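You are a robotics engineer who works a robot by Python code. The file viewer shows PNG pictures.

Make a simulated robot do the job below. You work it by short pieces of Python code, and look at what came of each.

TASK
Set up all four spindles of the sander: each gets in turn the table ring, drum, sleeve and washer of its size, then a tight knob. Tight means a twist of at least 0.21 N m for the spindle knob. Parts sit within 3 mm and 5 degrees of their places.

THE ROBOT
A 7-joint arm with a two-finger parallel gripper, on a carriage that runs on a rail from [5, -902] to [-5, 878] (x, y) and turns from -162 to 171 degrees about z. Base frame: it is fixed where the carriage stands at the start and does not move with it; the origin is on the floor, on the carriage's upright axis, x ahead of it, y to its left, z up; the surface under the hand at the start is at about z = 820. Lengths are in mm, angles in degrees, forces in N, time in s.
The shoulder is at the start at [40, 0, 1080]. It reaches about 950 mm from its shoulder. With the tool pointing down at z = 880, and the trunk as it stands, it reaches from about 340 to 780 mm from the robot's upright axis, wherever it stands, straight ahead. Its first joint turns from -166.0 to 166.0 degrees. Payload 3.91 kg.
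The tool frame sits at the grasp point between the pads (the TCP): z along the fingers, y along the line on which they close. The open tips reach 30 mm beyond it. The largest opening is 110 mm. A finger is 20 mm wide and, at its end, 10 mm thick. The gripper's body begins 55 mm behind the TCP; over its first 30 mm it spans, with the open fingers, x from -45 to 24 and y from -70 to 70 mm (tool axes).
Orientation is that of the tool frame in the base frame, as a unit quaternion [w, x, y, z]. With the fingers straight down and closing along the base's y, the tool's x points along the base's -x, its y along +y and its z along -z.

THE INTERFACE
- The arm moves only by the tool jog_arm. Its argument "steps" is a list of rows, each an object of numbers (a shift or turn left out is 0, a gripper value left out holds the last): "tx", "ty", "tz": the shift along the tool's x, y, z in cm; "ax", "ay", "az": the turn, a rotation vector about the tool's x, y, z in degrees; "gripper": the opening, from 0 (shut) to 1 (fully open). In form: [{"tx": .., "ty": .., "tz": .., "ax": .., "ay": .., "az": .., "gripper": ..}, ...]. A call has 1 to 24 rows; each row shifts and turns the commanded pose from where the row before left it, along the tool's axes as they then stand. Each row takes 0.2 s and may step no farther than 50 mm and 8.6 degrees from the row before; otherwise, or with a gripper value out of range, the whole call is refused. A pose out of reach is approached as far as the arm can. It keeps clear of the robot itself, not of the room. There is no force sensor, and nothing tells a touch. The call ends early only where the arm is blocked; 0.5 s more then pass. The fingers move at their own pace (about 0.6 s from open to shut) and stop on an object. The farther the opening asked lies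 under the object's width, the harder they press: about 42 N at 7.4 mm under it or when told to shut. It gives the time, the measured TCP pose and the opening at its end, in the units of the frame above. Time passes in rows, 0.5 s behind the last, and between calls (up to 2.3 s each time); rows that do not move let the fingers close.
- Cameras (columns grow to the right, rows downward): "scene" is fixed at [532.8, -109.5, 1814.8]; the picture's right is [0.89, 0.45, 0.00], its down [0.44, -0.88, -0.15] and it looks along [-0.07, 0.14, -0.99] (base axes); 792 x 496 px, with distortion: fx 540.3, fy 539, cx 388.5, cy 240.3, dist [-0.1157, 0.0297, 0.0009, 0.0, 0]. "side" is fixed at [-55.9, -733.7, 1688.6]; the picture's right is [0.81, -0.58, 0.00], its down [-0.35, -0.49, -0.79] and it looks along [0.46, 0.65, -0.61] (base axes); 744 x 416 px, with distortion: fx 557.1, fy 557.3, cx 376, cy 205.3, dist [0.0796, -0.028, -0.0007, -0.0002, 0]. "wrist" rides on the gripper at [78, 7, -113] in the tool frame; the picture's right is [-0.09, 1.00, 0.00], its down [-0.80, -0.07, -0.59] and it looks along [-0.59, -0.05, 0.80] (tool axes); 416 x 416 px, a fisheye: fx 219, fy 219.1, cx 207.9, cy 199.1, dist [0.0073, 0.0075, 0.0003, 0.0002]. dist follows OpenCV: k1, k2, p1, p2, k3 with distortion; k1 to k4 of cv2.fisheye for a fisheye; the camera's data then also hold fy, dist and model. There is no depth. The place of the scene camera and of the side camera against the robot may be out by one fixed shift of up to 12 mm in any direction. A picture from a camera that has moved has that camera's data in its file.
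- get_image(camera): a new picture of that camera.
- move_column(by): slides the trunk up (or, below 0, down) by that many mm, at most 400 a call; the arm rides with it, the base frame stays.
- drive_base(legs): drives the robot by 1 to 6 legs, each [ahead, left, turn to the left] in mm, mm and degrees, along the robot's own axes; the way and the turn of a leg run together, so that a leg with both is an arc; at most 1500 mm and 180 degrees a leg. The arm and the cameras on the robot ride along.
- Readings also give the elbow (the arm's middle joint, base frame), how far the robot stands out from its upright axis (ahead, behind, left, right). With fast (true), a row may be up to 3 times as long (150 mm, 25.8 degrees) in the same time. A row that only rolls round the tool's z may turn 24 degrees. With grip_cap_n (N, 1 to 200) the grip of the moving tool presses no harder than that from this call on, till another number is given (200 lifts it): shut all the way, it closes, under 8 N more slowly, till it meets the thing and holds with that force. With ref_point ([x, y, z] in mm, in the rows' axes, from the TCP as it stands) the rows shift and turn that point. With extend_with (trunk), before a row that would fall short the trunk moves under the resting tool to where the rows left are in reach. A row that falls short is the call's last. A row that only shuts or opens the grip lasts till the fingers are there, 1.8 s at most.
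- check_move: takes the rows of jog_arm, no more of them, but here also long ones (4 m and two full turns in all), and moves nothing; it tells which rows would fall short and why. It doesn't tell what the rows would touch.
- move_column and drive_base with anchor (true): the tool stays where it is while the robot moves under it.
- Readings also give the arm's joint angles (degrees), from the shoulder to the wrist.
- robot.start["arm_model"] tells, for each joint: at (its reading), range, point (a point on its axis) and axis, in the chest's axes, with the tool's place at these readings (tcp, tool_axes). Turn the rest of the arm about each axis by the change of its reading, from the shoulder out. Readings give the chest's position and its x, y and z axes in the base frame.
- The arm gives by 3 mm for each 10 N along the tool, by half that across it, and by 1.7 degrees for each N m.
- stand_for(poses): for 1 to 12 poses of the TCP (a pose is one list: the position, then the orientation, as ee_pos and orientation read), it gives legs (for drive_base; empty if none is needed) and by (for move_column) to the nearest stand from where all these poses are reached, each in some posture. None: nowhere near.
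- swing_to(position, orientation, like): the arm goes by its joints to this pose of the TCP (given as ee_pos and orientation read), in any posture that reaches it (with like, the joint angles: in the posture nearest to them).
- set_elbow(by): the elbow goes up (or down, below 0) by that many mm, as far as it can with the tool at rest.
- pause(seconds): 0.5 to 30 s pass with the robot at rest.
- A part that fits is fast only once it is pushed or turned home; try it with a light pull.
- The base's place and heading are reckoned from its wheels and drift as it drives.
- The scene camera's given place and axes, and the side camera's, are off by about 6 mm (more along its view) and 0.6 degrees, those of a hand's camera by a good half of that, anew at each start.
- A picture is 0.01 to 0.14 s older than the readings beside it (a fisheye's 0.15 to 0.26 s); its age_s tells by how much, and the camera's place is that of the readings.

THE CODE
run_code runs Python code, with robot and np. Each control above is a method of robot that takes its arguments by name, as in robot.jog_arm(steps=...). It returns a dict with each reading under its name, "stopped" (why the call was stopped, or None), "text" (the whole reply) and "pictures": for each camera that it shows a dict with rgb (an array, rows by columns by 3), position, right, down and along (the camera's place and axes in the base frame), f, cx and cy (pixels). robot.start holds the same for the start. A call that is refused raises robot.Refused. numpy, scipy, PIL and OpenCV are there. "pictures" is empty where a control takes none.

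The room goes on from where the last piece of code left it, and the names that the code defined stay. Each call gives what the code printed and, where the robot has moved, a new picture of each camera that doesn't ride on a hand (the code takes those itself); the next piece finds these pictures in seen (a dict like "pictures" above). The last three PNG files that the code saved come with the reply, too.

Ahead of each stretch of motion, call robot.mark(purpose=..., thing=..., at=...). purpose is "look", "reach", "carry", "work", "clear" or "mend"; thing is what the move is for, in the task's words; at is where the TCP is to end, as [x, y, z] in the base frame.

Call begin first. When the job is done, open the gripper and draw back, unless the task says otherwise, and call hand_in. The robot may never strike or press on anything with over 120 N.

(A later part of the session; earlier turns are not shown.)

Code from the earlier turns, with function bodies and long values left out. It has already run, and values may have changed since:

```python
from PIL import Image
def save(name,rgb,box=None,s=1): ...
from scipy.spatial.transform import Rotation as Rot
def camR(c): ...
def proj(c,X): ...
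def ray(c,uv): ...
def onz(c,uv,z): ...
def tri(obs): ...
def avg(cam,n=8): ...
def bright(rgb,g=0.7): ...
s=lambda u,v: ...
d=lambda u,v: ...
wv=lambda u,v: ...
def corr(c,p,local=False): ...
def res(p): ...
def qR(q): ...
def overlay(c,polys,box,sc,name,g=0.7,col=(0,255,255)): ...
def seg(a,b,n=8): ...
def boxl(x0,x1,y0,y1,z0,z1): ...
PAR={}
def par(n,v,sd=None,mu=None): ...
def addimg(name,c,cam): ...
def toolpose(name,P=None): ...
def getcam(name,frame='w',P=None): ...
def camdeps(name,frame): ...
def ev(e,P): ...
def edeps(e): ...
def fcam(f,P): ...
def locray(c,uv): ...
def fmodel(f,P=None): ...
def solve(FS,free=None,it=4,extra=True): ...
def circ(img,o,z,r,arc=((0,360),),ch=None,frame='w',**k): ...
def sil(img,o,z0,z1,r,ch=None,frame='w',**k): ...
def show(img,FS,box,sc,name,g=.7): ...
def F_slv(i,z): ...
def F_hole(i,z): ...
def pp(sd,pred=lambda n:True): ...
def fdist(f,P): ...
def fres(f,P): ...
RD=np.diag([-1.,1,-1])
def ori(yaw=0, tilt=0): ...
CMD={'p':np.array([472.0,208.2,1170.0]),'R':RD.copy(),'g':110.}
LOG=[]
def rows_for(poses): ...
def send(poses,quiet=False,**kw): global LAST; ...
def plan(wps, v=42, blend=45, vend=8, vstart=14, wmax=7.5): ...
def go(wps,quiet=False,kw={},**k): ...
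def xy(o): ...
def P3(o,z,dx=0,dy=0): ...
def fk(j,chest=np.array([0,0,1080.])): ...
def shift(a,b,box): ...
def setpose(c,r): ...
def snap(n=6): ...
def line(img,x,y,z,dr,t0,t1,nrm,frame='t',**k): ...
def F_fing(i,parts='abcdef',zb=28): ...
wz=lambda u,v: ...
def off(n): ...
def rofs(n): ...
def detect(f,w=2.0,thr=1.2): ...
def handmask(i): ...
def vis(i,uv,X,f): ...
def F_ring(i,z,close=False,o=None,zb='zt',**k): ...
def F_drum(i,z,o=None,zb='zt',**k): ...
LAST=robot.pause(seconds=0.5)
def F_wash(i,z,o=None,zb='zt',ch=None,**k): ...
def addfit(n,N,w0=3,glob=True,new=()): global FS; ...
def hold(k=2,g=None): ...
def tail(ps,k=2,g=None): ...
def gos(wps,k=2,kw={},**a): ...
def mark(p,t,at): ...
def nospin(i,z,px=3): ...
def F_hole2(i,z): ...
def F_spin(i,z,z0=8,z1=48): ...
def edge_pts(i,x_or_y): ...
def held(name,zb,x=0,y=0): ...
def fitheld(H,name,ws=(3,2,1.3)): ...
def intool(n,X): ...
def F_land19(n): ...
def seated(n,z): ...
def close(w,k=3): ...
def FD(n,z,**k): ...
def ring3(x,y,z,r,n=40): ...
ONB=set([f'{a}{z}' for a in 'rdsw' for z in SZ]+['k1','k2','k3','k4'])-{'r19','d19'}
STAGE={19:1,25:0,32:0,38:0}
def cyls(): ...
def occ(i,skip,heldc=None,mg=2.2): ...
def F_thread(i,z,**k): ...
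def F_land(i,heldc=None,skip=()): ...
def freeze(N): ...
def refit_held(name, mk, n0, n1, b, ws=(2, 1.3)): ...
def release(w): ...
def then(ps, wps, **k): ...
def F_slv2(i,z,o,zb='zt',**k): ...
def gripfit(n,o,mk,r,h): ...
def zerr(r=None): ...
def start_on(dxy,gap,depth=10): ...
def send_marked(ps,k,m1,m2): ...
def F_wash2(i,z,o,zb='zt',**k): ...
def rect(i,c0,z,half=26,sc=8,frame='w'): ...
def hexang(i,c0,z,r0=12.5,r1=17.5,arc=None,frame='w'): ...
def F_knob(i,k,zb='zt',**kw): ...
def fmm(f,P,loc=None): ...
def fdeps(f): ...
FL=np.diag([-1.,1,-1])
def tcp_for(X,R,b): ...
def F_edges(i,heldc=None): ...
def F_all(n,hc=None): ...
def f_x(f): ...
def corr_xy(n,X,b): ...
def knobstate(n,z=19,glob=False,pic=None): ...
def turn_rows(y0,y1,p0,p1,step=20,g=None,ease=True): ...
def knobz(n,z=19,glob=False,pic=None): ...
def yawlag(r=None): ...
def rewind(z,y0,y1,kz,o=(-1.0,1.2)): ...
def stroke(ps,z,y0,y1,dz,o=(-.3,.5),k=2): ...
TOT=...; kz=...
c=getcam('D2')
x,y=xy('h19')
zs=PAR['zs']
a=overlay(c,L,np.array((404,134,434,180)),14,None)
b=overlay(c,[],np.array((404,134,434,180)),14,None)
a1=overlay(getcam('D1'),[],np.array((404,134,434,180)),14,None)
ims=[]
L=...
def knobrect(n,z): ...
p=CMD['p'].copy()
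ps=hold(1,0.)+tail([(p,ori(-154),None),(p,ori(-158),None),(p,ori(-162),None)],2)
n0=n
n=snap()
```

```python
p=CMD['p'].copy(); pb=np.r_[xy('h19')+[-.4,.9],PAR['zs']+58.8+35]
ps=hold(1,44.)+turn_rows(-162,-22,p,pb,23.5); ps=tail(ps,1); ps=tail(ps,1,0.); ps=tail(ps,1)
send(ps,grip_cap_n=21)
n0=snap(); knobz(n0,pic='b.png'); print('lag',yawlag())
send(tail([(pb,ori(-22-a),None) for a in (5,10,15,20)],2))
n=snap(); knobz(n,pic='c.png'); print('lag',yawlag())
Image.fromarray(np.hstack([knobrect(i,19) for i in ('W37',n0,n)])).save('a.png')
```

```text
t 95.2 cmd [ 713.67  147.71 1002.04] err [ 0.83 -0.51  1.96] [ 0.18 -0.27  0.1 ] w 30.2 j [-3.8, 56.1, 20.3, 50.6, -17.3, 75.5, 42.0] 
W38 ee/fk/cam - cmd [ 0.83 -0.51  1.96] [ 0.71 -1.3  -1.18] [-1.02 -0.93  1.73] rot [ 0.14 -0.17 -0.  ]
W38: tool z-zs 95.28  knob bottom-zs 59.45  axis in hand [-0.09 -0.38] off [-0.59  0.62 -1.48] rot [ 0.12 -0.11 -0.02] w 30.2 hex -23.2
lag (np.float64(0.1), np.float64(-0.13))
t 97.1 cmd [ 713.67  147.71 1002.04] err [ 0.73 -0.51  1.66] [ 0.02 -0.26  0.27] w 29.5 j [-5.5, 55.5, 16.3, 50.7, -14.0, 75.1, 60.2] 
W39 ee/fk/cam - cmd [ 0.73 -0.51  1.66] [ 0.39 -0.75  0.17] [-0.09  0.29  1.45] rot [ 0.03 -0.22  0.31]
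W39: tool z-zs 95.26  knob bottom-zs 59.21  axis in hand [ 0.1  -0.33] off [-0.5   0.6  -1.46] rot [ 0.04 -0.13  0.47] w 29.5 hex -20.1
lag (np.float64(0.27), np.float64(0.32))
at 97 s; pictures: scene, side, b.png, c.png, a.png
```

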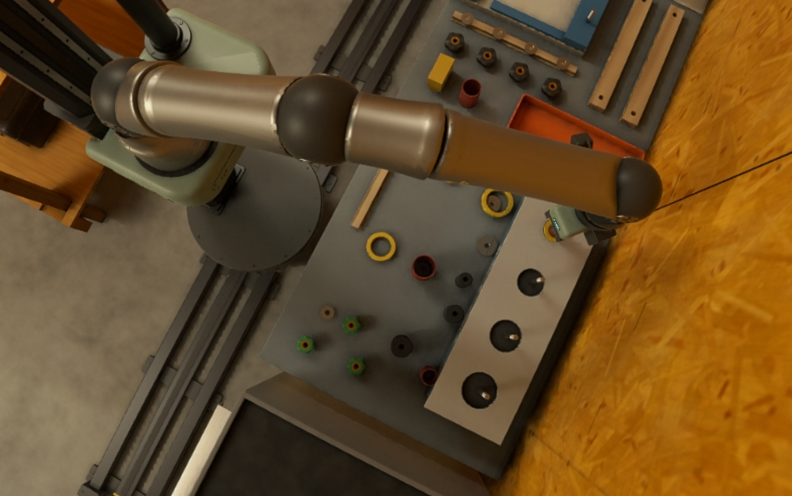

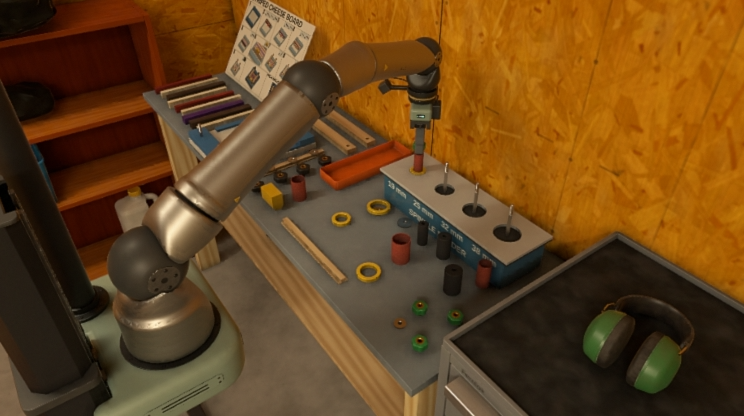

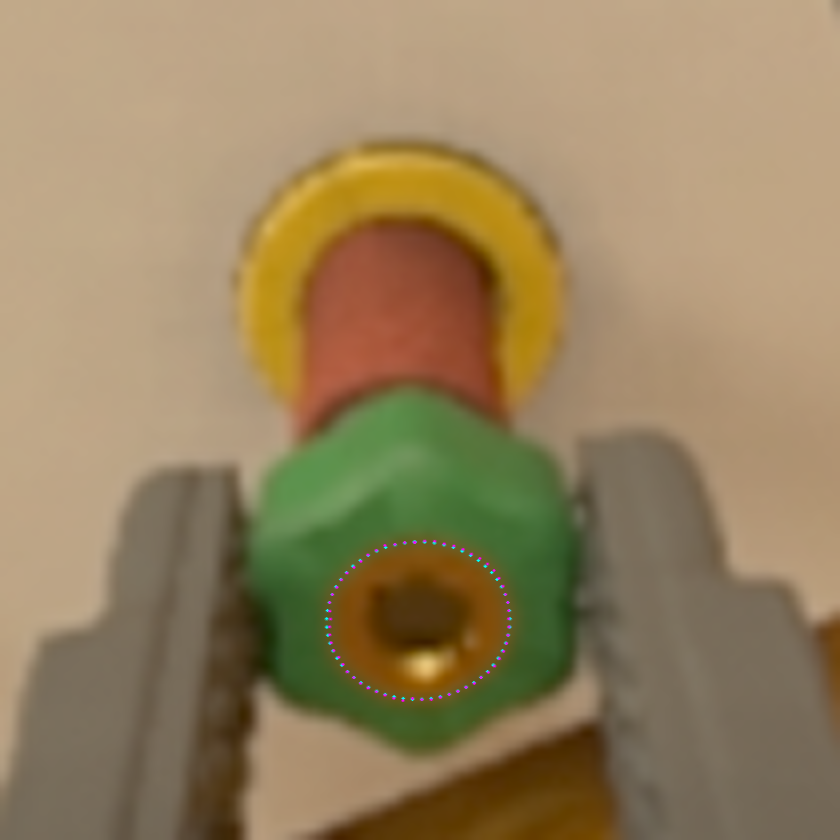

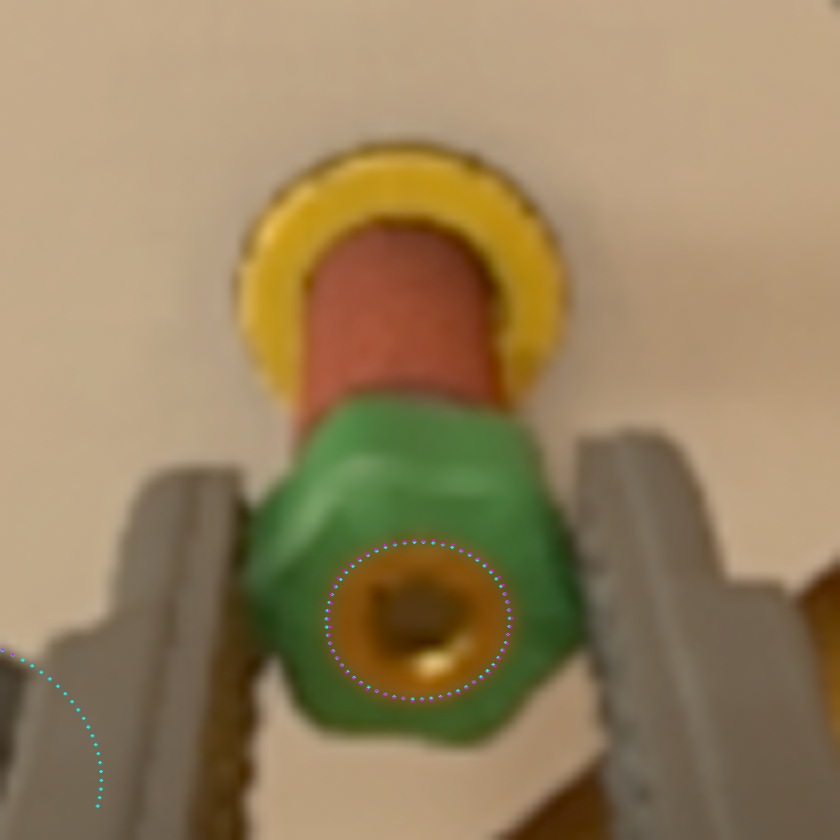

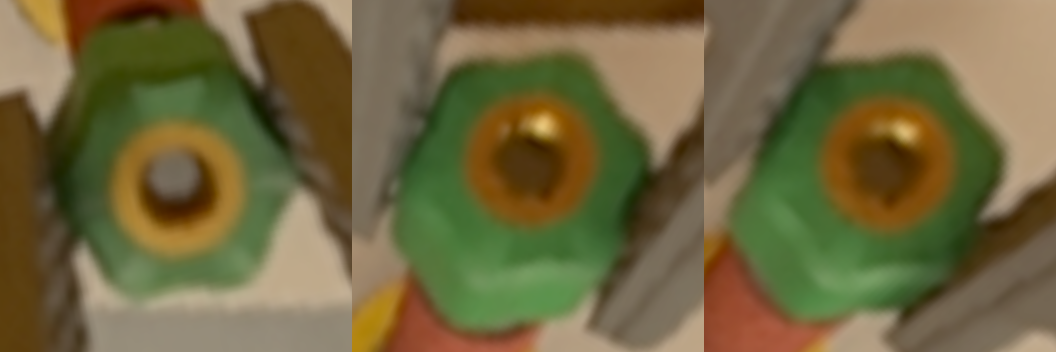

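```python
n0=n
send(hold(1,0.)+tail([(pb,ori(-42-a),None) for a in (6,12,18,24)],2),grip_cap_n=32)
n=snap(); knobz(n,pic='c.png'); print('lag',yawlag())
Image.fromarray(np.hstack([knobrect(i,19) for i in (n0,n)])).save('a.png')
```

```text
t 98.6 cmd [ 713.67  147.71 1002.04] err [-0.27 -0.21  0.46] [ 0.1  -0.06  0.65] w 29.6 j [-7.5, 55.2, 11.6, 50.5, -9.8, 75.0, 81.9] 
W40 ee/fk/cam - cmd [-0.27 -0.21  0.46] [-0.03  0.29  0.13] [-1.32 -0.62  2.44] rot [ 0.11 -0.03  0.77]
W40: tool z-zs 95.52  knob bottom-zs 58.62  axis in hand [ 1.53 -0.55] off [-0.26 -0.67 -1.72] rot [0.15 0.03 1.11] w 29.6 hex 23.3
lag (np.float64(0.65), np.float64(0.83))
at 99 s; pictures: scene, side, c.png, a.png
```

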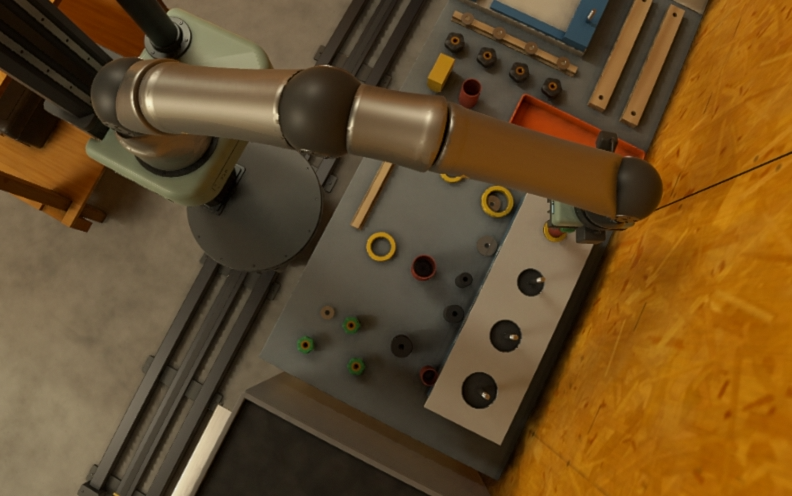

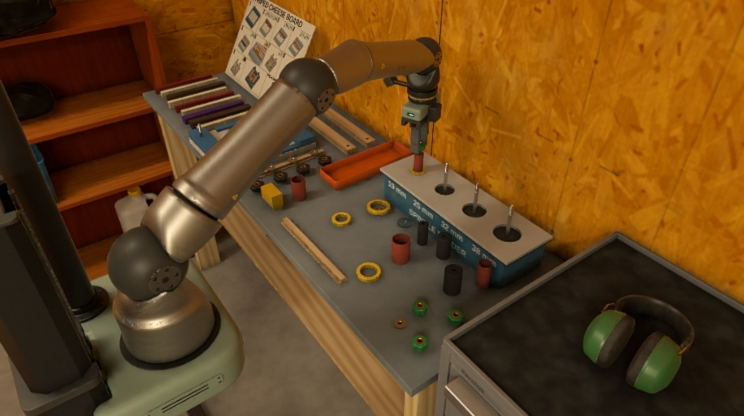

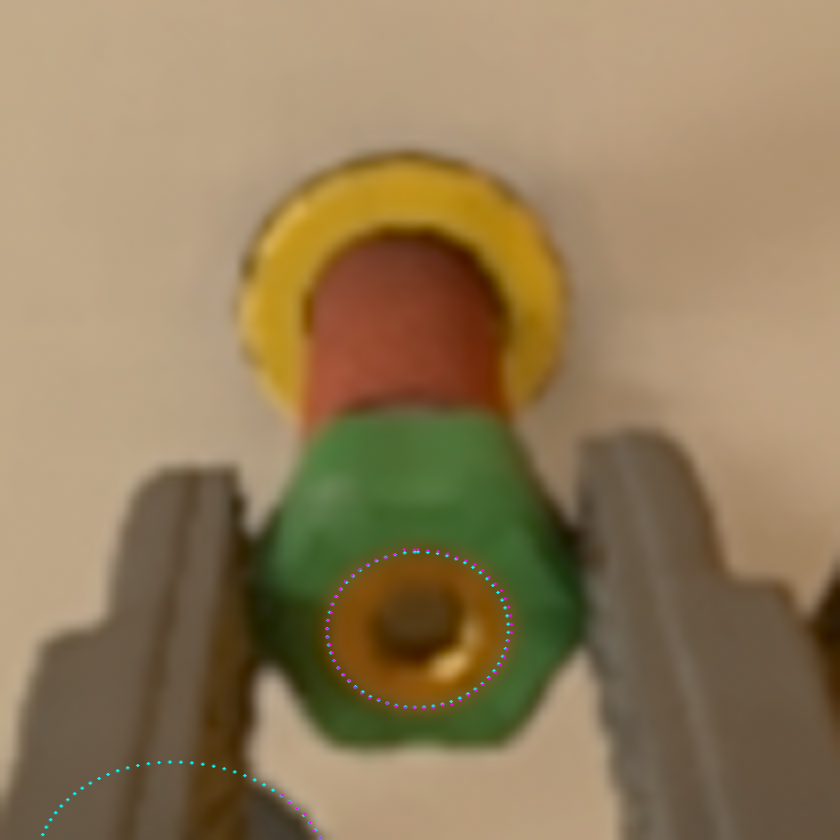

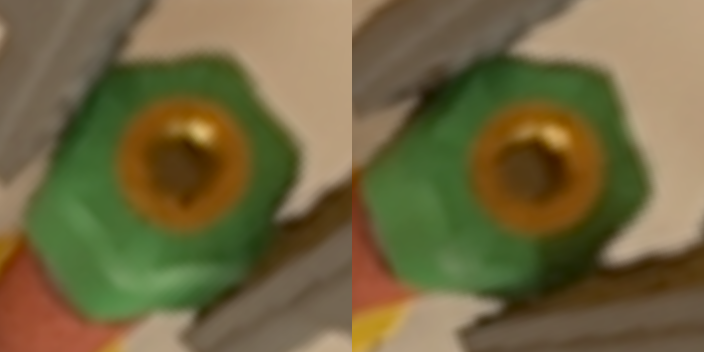

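```python
STAGE[19]=5
def letgo(thing,w,**kw):
    mark('clear',thing,CMD['p']); send(hold(1,float(w)),quiet=True,**kw)
def grip_tail(ps,w): return tail(tail(tail(ps,1),1,float(w)),2)
letgo('spindle knob',46,grip_cap_n=200)
t=P3('r25',PAR['zt']+30+4.0)+np.array([0,.6,0])
mark('reach','25 mm table ring',t)
ps=plan([(CMD['p']+[0,0,34],ori(-58),48),(np.r_[t[:2]+[10,0],985],ori(-6),60),(t,RD,60)],blend=[16,70],vend=4)
send(grip_tail(ps,41))
n=snap(); ONB.discard('r25')
HB,N,G,sd=gripfit(n,'r25',lambda i,g:F_ring(i,25,True,o=g),23,9); Href=n
show(n,N+G,(150,115,275,215),8,'a.png');
```

```text
t 103.3 cmd [507.55 186.29 853.55] err [ 1.05 -0.39  0.15] [-0.    0.11 -0.11] w 45.5 j [-4.7, 43.5, 22.0, 106.2, -26.5, 35.5, 43.2] 
W41 ee/fk/cam - cmd [ 1.05 -0.39  0.15] [ 0.97 -0.05 -1.37] [0.11 0.28 0.23] rot [-0.02  0.13 -0.01]
bottom in hand [ -0.74  -0.1  -33.89] off [-0.81 -0.45 -0.02] [ 0.04  0.17 -0.  ] [np.float64(-0.04), np.float64(0.04), np.float64(0.03), np.float64(0.09)]
at 103 s; pictures: scene, side, a.png
```

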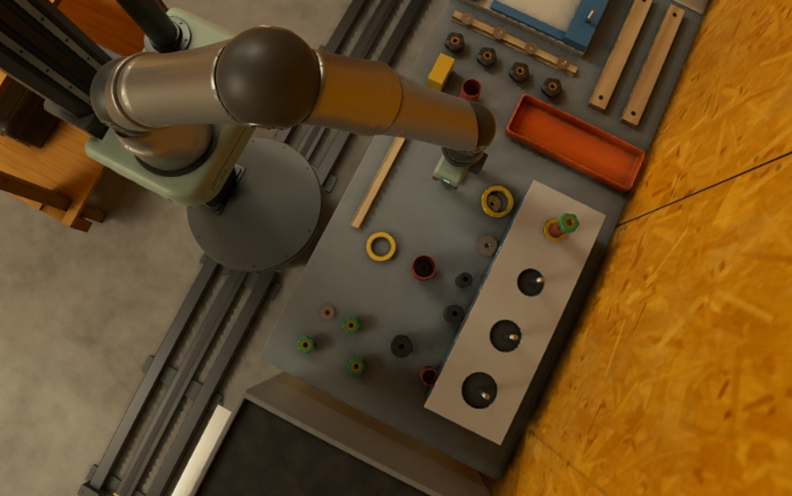

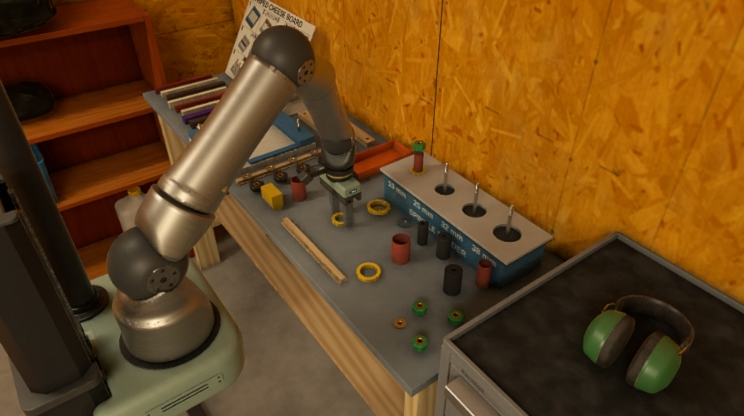

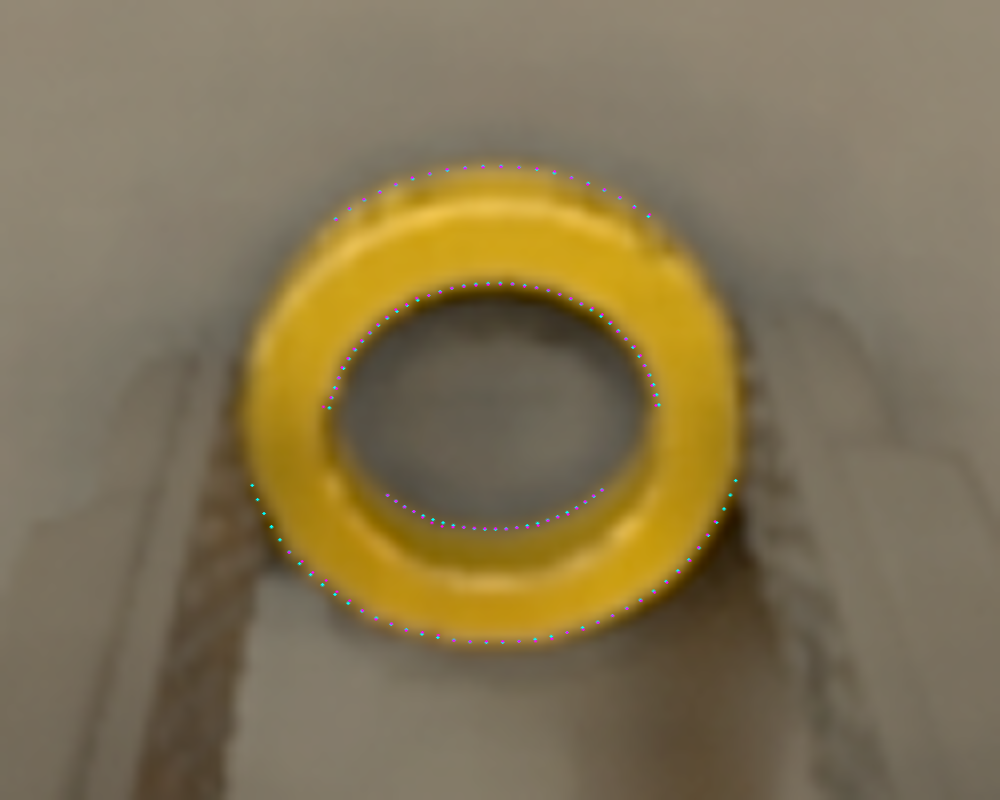

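```python
def carry(z,thing,zstop,zend,R=None,lift=None,o=(.4,.7,-.3)):
    R=CMD['R'] if R is None else R
    t=tcp_for(P3(f'h{z}',PAR['zs']+zstop),R,HB)+o
    top=tcp_for(P3(f'h{z}',PAR['zs']+77+30),R,HB)+o
    mark('carry',thing,tcp_for(P3(f'h{z}',PAR['zs']+zend),R,HB))
    u=(t-CMD['p'])[:2]; u=u/np.linalg.norm(u)
    first=lift or [(CMD['p']+np.r_[u*8,155],)]
    ps=tail(plan(first+[(top,R),(t,R)],blend=[100]*len(first)+[22] if lift is None else [12]*(len(first)-1)+[60,22],vend=4),2)
    return send(ps)
def maskspin_t(n,z):
    m=nospin(n,z); return lambda uv,X:m(uv,X)
def mk_ring(z):
    def mk(i,k):
        H=F_ring(i,z,True,**k); H[0]['ch']=None
        if i!=Href:
            for f in H: f['mask']=(lambda uv,X:(np.abs(uv[:,0]-211)>9)|(uv[:,1]<proj(getcam(i,'t'),[0,0,-30])[0,1]-14))
        return H
    return mk
def look(z,hc,mk,ztar,name,glob=True):
    n=snap(); N=[f for f in F_all(n,hc)]
    if ztar<10: N=[f for f in N if f['o']!=f'h{z}' ]
    addfit(n,N,2.5,glob=glob)
    o_,H=refit_held(name,mk,Href,n,HB)
    b=HB+np.r_[o_[1,:3]-o_[0,:3]]*[1,1,0]
    dv=corr_xy(n,P3(f'h{z}',PAR['zs']+ztar),b)
    print('HB',HB,'now',b,'needed move',dv,'off',off(n),rofs(n))
    return n,dv,N,H
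carry(25,'25 mm table ring',4,-6)
n,dv,N,H=look(25,(HB,23,9),mk_ring(25),0,'Hr')
show(n,N+H+[circ(n,'h25','zs','rh25')],(150,115,275,230),8,'a.png');show(n,N,(0,0,416,260),3,'b.png');
```

```text
t 106.8 cmd [715.6   47.86 946.01] err [-0.1  -0.06  1.29] [-0.    0.11 -0.11] w 45.5 j [7.6, 57.4, 24.9, 59.0, -22.5, 67.8, 15.3] 
W42 ee/fk/cam - cmd [-0.1  -0.06  1.29] [0.2  0.85 0.46] [-1.91 -1.26  1.41] rot [ 0.01  0.1  -0.03]
Hr.a=0.31(0.47), Hr.b=-0.46(0.36), Hr.x=-0.70(0.14), Hr.y=-0.06(0.08), Hr.z=-33.92(0.26)
Hr.a=0.15(0.44), Hr.b=0.21(0.40), Hr.x=-0.88(0.15), Hr.y=-0.10(0.08), Hr.z=-33.78(0.26)
HB [ -0.74  -0.1  -33.89] now [ -0.92  -0.14 -33.89] needed move [-0.19 -0.44 -4.04] off [-0.05  0.15 -0.37] [-0.07  0.15 -0.08]
at 107 s; pictures: scene, side, a.png, b.png
```

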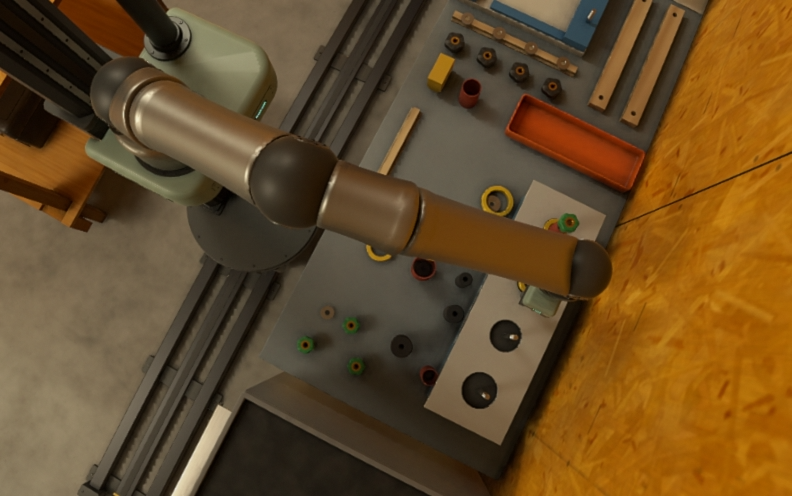

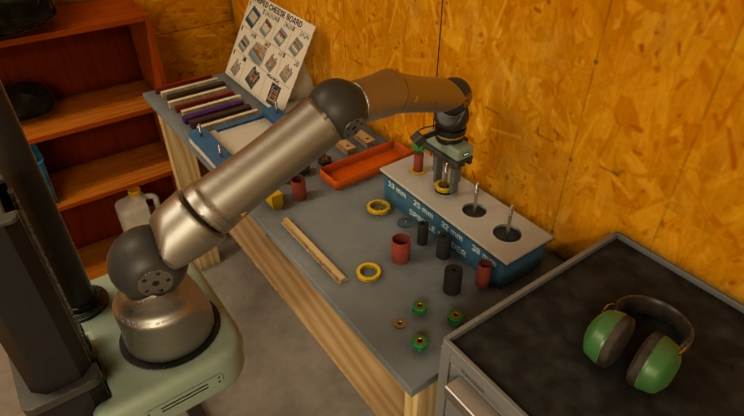

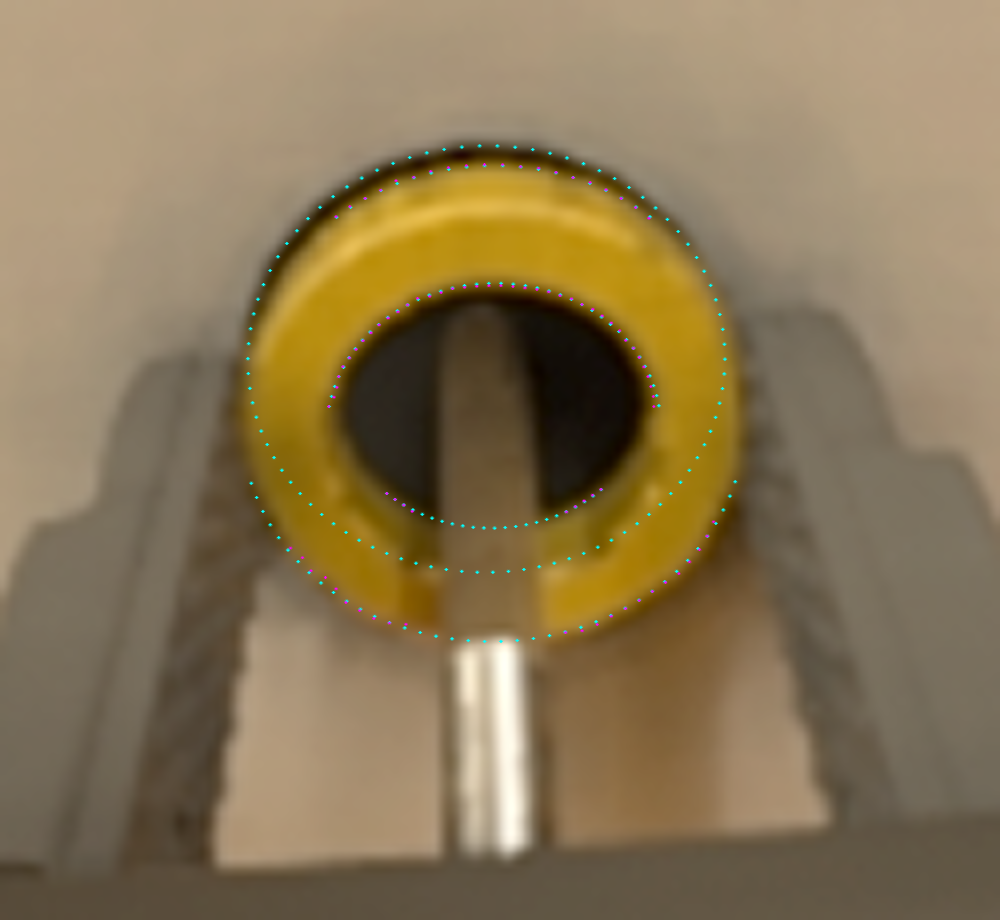

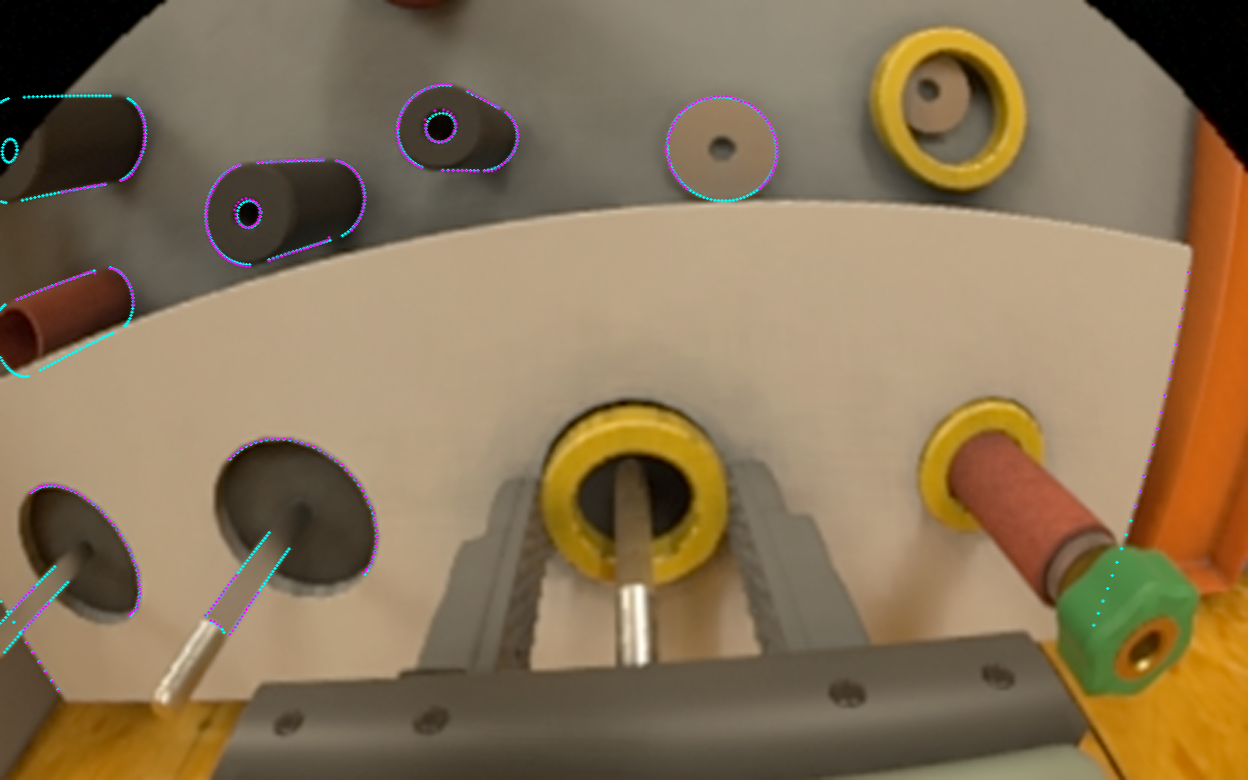

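```python
x,y=xy('h19'); zs=PAR['zs']
L=[ring3(x,y,zs+53,11.6),ring3(x,y,zs+57,9.5),ring3(x,y,zs+80,8)]
Image.fromarray(np.hstack([overlay(getcam(n),L,np.array((335,160,405,235)),9,None),overlay(getcam(n),[],np.array((335,160,405,235)),9,None)])).save('b.png')
def ring_in(z,dv,H):
    p=CMD['p'].copy(); R=CMD['R']; d3=np.r_[dv[:2],0]; gap=-dv[2]; depth=gap+(-HB[2]-30)-TIPLOW(R)+.1
    send(tail([(p+d3+[0,0,-a],R,None) for a in (gap*.5,gap+.5,depth)],2))
    n=snap(); N=[f for f in F_all(n,(HB,z/2+11,9)) if f['o']!=f'h{z}']; addfit(n,N,2.5,glob=False)
    o_,H=refit_held('Hr',mk_ring_in(z),Href,n,HB)
    print('rim minus ring bottom',corr_xy(n,P3(f'h{z}',PAR['zs']),HB),off(n))
    show(n,H+[circ(n,f'h{z}','zs',f'rh{z}')],(140,110,285,230),7,'a.png'); return n
def TIPLOW(R): return 0.
def mk_ring_in(z):
    m=mk_ring(z); return lambda i,k:[f for j,f in enumerate(m(i,k)) if j!=2]
n=ring_in(25,dv,H)
```

```text
t 107.9 cmd [715.41  47.42 937.98] err [ 0.19 -0.22  1.72] [-0.    0.11 -0.11] w 45.5 j [7.6, 58.0, 24.6, 59.0, -22.6, 67.1, 15.3] 
W43 ee/fk/cam - cmd [ 0.19 -0.22  1.72] [ 1.53 -0.66  1.03] [-0.75 -0.9   2.76] rot [-0.03  0.1  -0.07]
Hr.a=0.32(0.48), Hr.b=-0.46(0.36), Hr.x=-0.68(0.17), Hr.y=-0.07(0.09), Hr.z=-33.94(0.28)
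Hr.a=0.25(0.44), Hr.b=0.41(0.39), Hr.x=-0.79(0.18), Hr.y=-0.06(0.08), Hr.z=-33.89(0.28)
rim minus ring bottom [-0.64  0.45  2.8 ] [-0.44  0.65 -1.56]
at 108 s; pictures: scene, side, b.png, a.png
```

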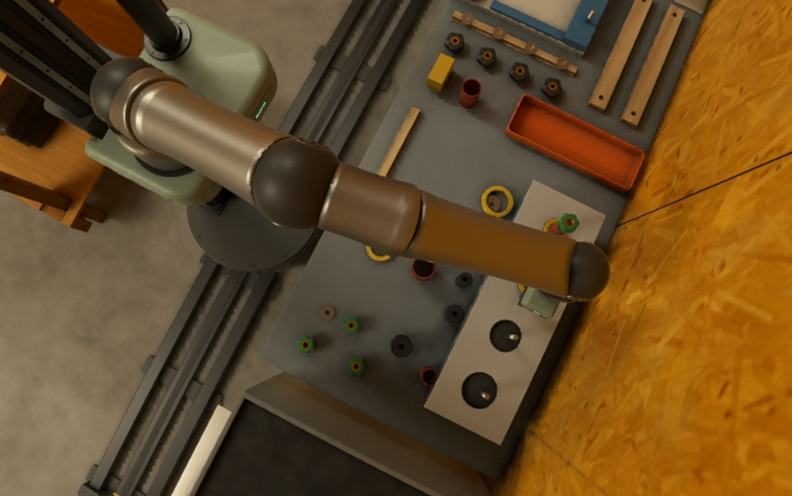

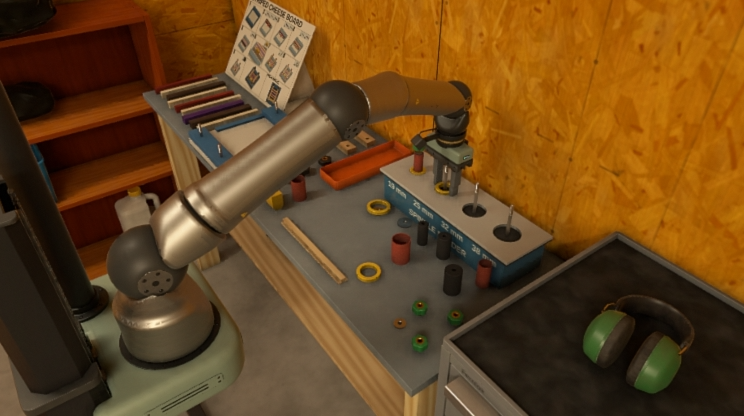

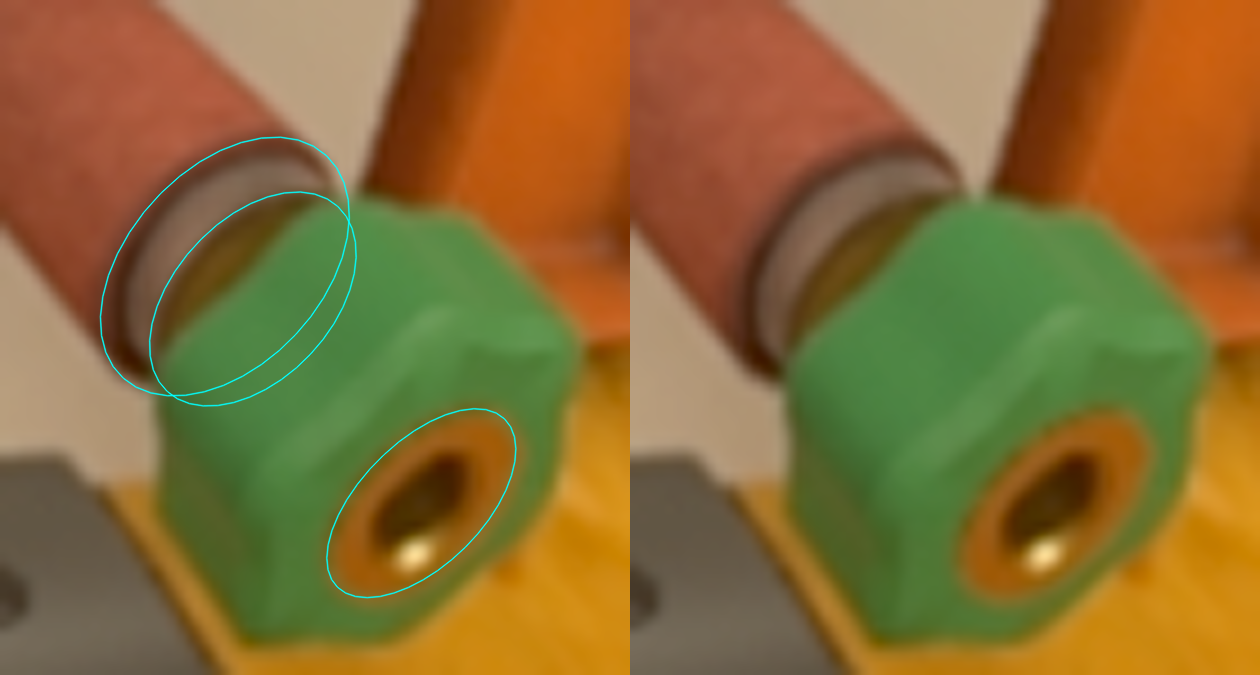

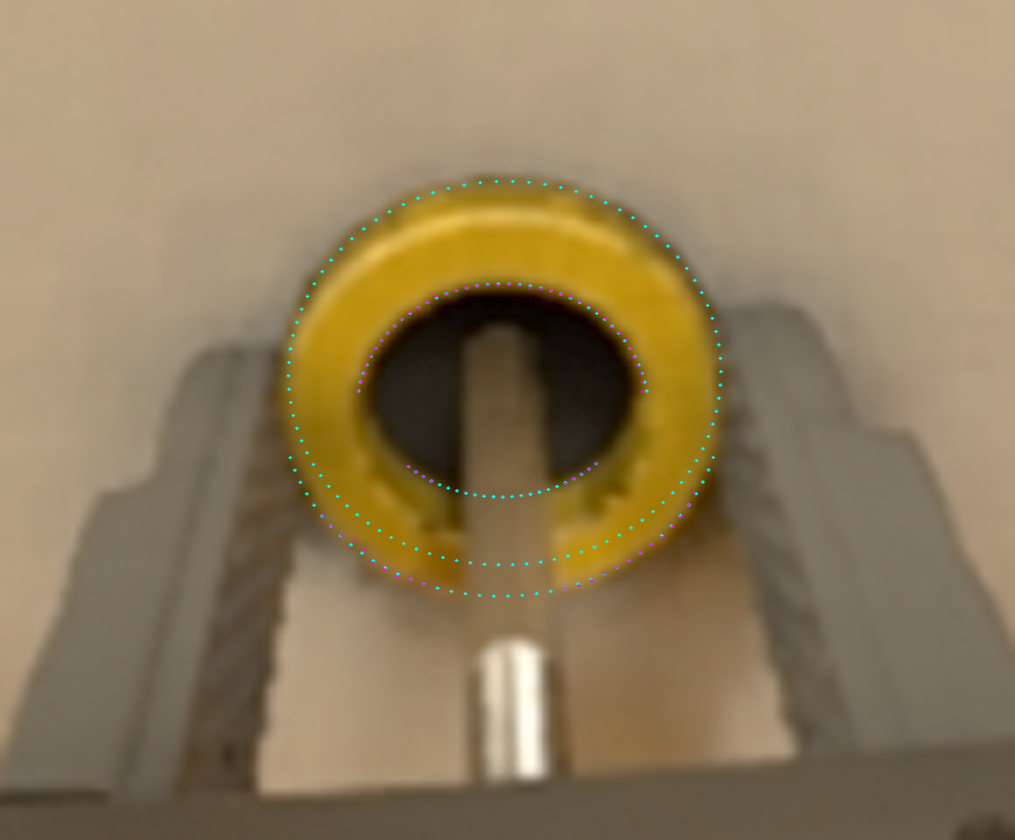

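```python
def ring_release(z,w):
    global n
    mark('clear',f'{z} mm table ring',CMD['p']); send(hold(1,float(w))+hold(1),quiet=True)
    n=snap(); N=[f for f in F_all(n,(HB,z/2+11,9)) if f['o']!=f'h{z}']; addfit(n,N,2.5,glob=False)
    o=f'R{z}'; par(o+'.x',PAR[f'h{z}.x'],.4);par(o+'.y',PAR[f'h{z}.y'],.6);par(o+'.z',PAR['zs']-5,3);par(o+'.a',0,3);par(o+'.b',0,3)
    k=dict(tilt=(o+'.a',o+'.b',PAR['zs']),mask=nospin(n,z))
    H=F_ring(n,z,False,o=o,zb=o+'.z',**k); H[0]['ch']=None
    H.append(circ(n,o,o+'.z',f'ri{z}',((110,250),),'-Y',**k))
    fitheld(H,o); dz=PAR[o+'.z']-PAR['zs']; print('ring bottom below rim',dz,xy(o)-xy(f'h{z}'))
    show(n,H+[circ(n,f'h{z}','zs',f'rh{z}')],(140,110,285,230),7,'b.png')
    STAGE[z]=1
    return dz<-5 and abs(PAR[o+'.a'])<1.5 and abs(PAR[o+'.b'])<1.5
ok=ring_release(25,55); print(ok,xy('d25'),xy('d32'),xy('s25'),xy('s38'),PAR['sd.xf'])
def pick_tall(o,thing,wopen,wgrip,R=RD,depth=24,o3=(-.3,.3,-.3),exit_=(-25,0,42),via=None):
    b=np.array([0,0,-(58-depth+30.)])
    t=P3(o,PAR['zt']+58-depth+30)+o3
    mark('reach',thing,t)
    wp=[(CMD['p']+exit_,None,None)]+(via or [(np.r_[t[:2],978],R,wopen)])+[(t,R,wopen)]
    send(grip_tail(plan(wp,blend=[30]+[50]*(len(wp)-2),vend=5),wgrip))
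if ok:
    pick_tall('d25','25 mm drum',40,20)
    n=snap(); ONB.discard('d25')
    HB,N,G,sd=gripfit(n,'d25',lambda i,g:F_drum(i,25,o=g),12.5,58); Href=n
    show(n,N+G,(150,110,275,230),8,'a.png')
```

```text
W44 ee/fk/cam - cmd [ 0.19 -0.42  1.72] [ 1.53 -0.66  0.93] [-0.71 -1.01  2.79] rot [-0.03  0.09 -0.07]
R25.a=0.06(0.47), R25.b=-0.02(0.56), R25.x=715.09(0.29), R25.y=46.81(0.08), R25.z=902.03(0.56)
ring bottom below rim -6.423694468470671 [ 0.64 -0.28]
True [615.84   5.09] [625.95 -56.68] [ 635.81 -172.57] [541.86  -7.49] 644.5322914863569
t 111.6 cmd [615.54   5.39 883.44] err [1.16 0.71 0.36] [ 0.   -0.23  0.  ] w 23.5 j [15.4, 47.8, 23.5, 90.3, -24.1, 46.7, 17.9] 
W45 ee/fk/cam - cmd [1.16 0.71 0.36] [1.   0.25 0.13] [-0.81  0.67  0.56] rot [-0.04 -0.19 -0.04]
bottom in hand [ -0.3   -0.14 -63.29] off [-0.24 -0.67  0.25] [-0.09 -0.28 -0.06] [np.float64(0.07), np.float64(-0.0), np.float64(0.46), np.float64(0.18)]
at 112 s; pictures: scene, side, b.png, a.png
```

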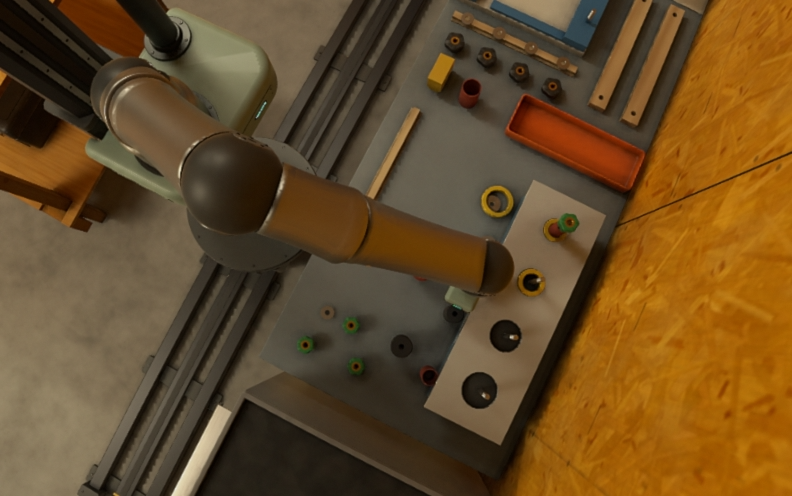

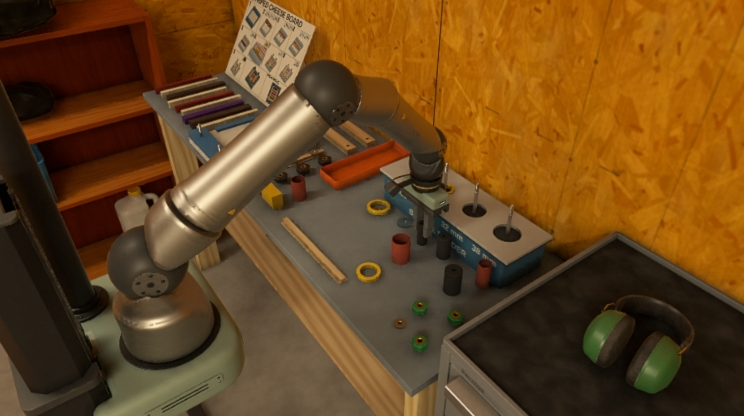

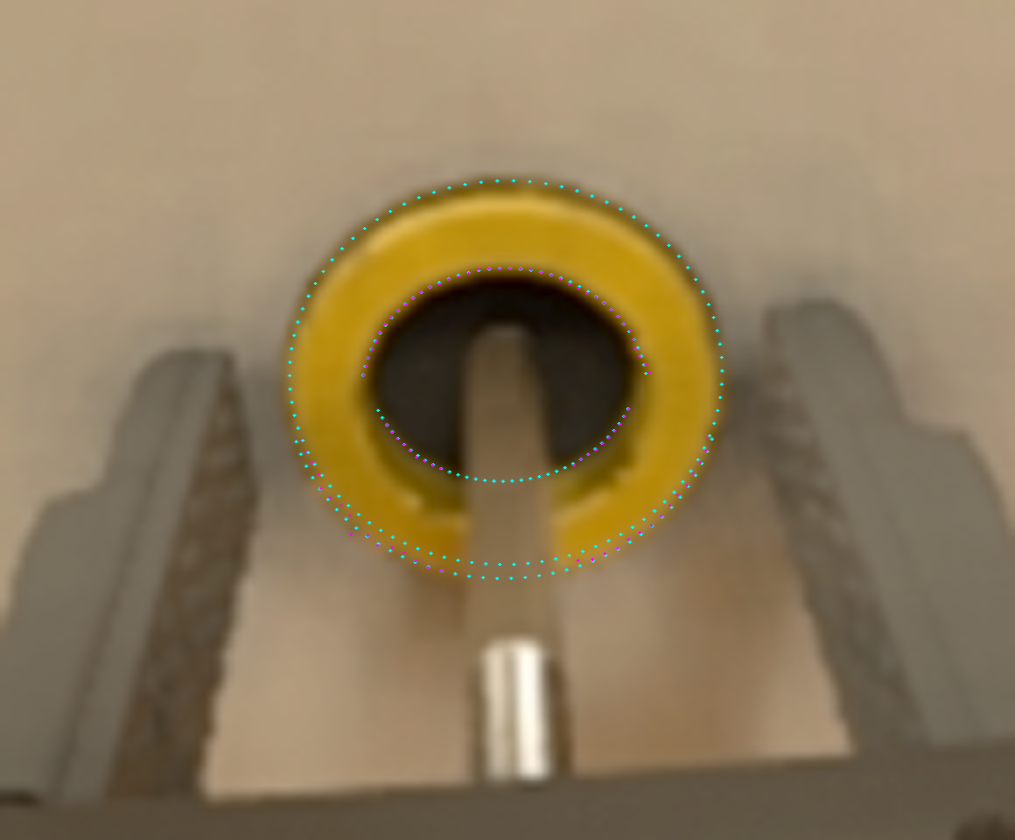

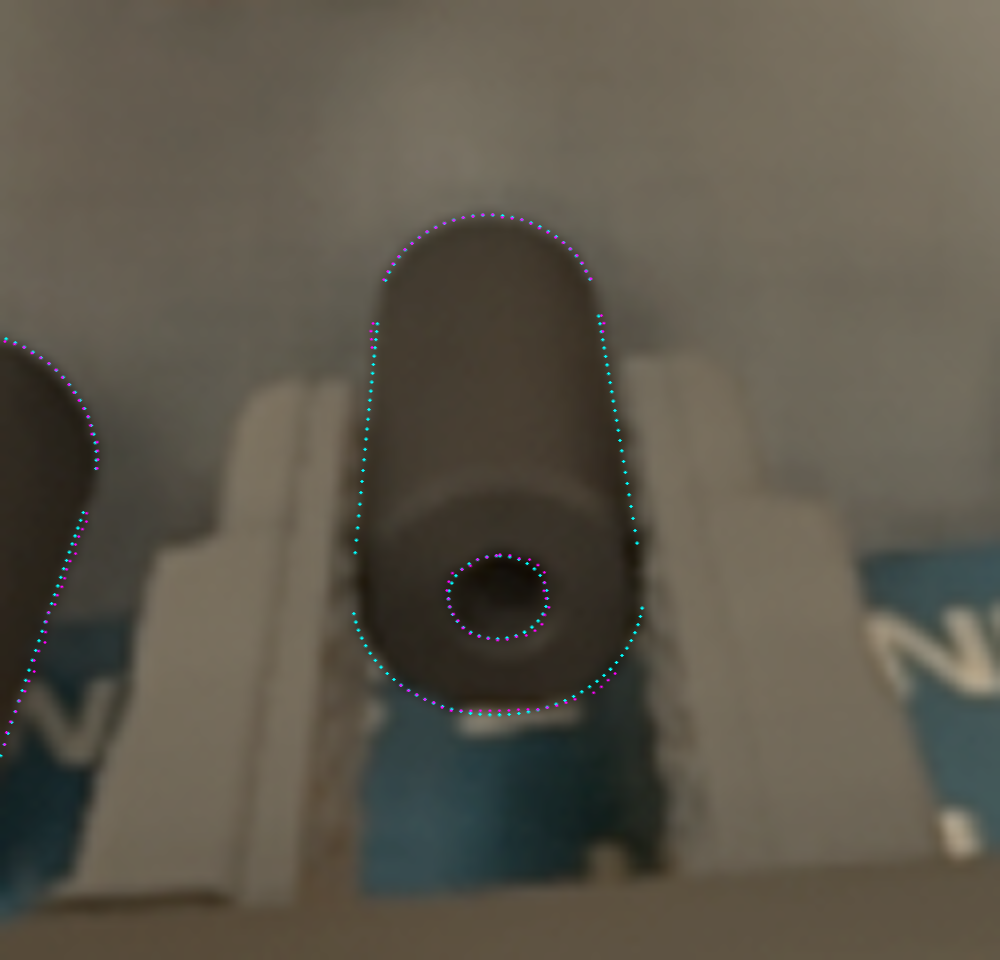

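```python
def hand_pts(g):
    h=g/2; P=[]
    for sg in(-1,1):
        for z,th in ((30,10),(20,10),(8,14),(-10,15),(-30,17),(-50,18)):
            for x in(-10,0,10): P+=[[x,sg*h,z],[x,sg*(h+th),z]]
    for x in (-45,-22,0,24):
        for y in np.linspace(-70,70,15): P+=[[x,y,-55],[x,y,-85]]
    for x in(73,103):
        for y in(-8,22): P+=[[x,y,-100],[x,y,-140]]
    return np.array(P,float)
def clearance(ps,heldc=None,skip=(),g=None):
    C={k:v for k,v in cyls().items() if k not in skip}; worst={}; g=CMD['g'] if g is None else g
    prev=(CMD['p'],CMD['R'])
    for p,R,gg in ps:
        if gg is not None and heldc is None: g=gg
        for u in (.25,.5,.75,1):
            q=prev[0]+(p-prev[0])*u; sets={'hand':hand_pts(g if heldc is None else 2*heldc[1])@R.T+q}
            if heldc is not None:
                b=q+R@FL@heldc[0]; sets['part']=np.vstack([ring3(b[0],b[1],b[2]+z,heldc[1],16) for z in np.linspace(0,heldc[2],7)])
            for nm,X in sets.items():
                D={k:np.hypot(np.maximum(np.hypot(X[:,0]-x,X[:,1]-y)-r,0),np.maximum(X[:,2]-z1,0)).min() for k,(x,y,r,z0,z1) in C.items()}
                lo=np.array([PAR['sd.xf']-PAR['sd.a']*0,-218,PAR['zs']-7]); hi=np.array([786,212.5,PAR['zs']]); Xs=X+np.c_[X[:,1]*np.radians(PAR['sd.a']),0*X[:,:2]]
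                D['sander']=np.linalg.norm(np.maximum(np.maximum(lo-Xs,Xs-hi),0),axis=1).min()
                D['cabinet']=np.hypot(np.maximum(X[:,1]+318,0),np.maximum(X[:,2]-968,0)).min(); D['wall']=836-X[:,0].max()
                for k,v in D.items(): worst[nm+'-'+k]=min(worst.get(nm+'-'+k,1e9),v)
        prev=(p,R)
    return {k:round(float(v),1) for k,v in worst.items() if v<14}
def carry(z,thing,zstop,zend,hc,R=None,lift=None,o=(.3,.6,-.3),dry=False,blend=None):
    R=CMD['R'] if R is None else R
    t=tcp_for(P3(f'h{z}',PAR['zs']+zstop),R,HB)+o
    top=tcp_for(P3(f'h{z}',PAR['zs']+77+30),R,HB)+o
    u=(t-CMD['p'])[:2]; u=u/np.linalg.norm(u)
    first=lift or [(CMD['p']+np.r_[u*8,155],)]
    ps=tail(plan(first+[(top,R),(t,R)],blend=blend or [100,22],vend=4,wmax=8.2),2)
    print(len(ps),'clearance',clearance(ps,(HB,)+hc))
    if dry: return
    mark('carry',thing,tcp_for(P3(f'h{z}',PAR['zs']+zend),R,HB))
    return send(ps)
carry(25,'25 mm drum',81,-6,(12.5,58),lift=[(CMD['p']+[0,0,172],)],blend=[80,22])
n,dv,N,H=look(25,(HB,12.5,58),lambda i,k:F_drum(i,25,**k),77,'Hd')
show(n,N+H,(160,90,265,210),8,'a.png');
```

```text
12 clearance {'part-sp25': 8.7}
t 114.1 cmd [ 715.09   47.85 1052.51] err [ 0.31 -0.35  0.09] [ 0.   -0.11  0.  ] w 23.5 j [6.4, 52.2, 24.7, 51.3, -19.6, 79.8, 13.0] 
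W46 ee/fk/cam - cmd [ 0.31 -0.35  0.09] [ 0.26  0.43 -0.83] [-1.62  0.39  0.66] rot [-0.01  0.02 -0.02]
Hd.a=-0.14(0.17), Hd.b=0.29(0.19), Hd.x=-0.35(0.15), Hd.y=-0.23(0.11), Hd.z=-63.16(0.28)
Hd.a=-0.40(0.16), Hd.b=-0.02(0.20), Hd.x=-0.12(0.15), Hd.y=-0.28(0.11), Hd.z=-63.25(0.28)
HB [ -0.3   -0.14 -63.29] now [ -0.07  -0.18 -63.29] needed move [-0.23 -1.07 -3.75] off [ 0.25 -0.63 -0.08] [-0.1   0.08 -0.04]
at 114 s; pictures: scene, side, a.png
```

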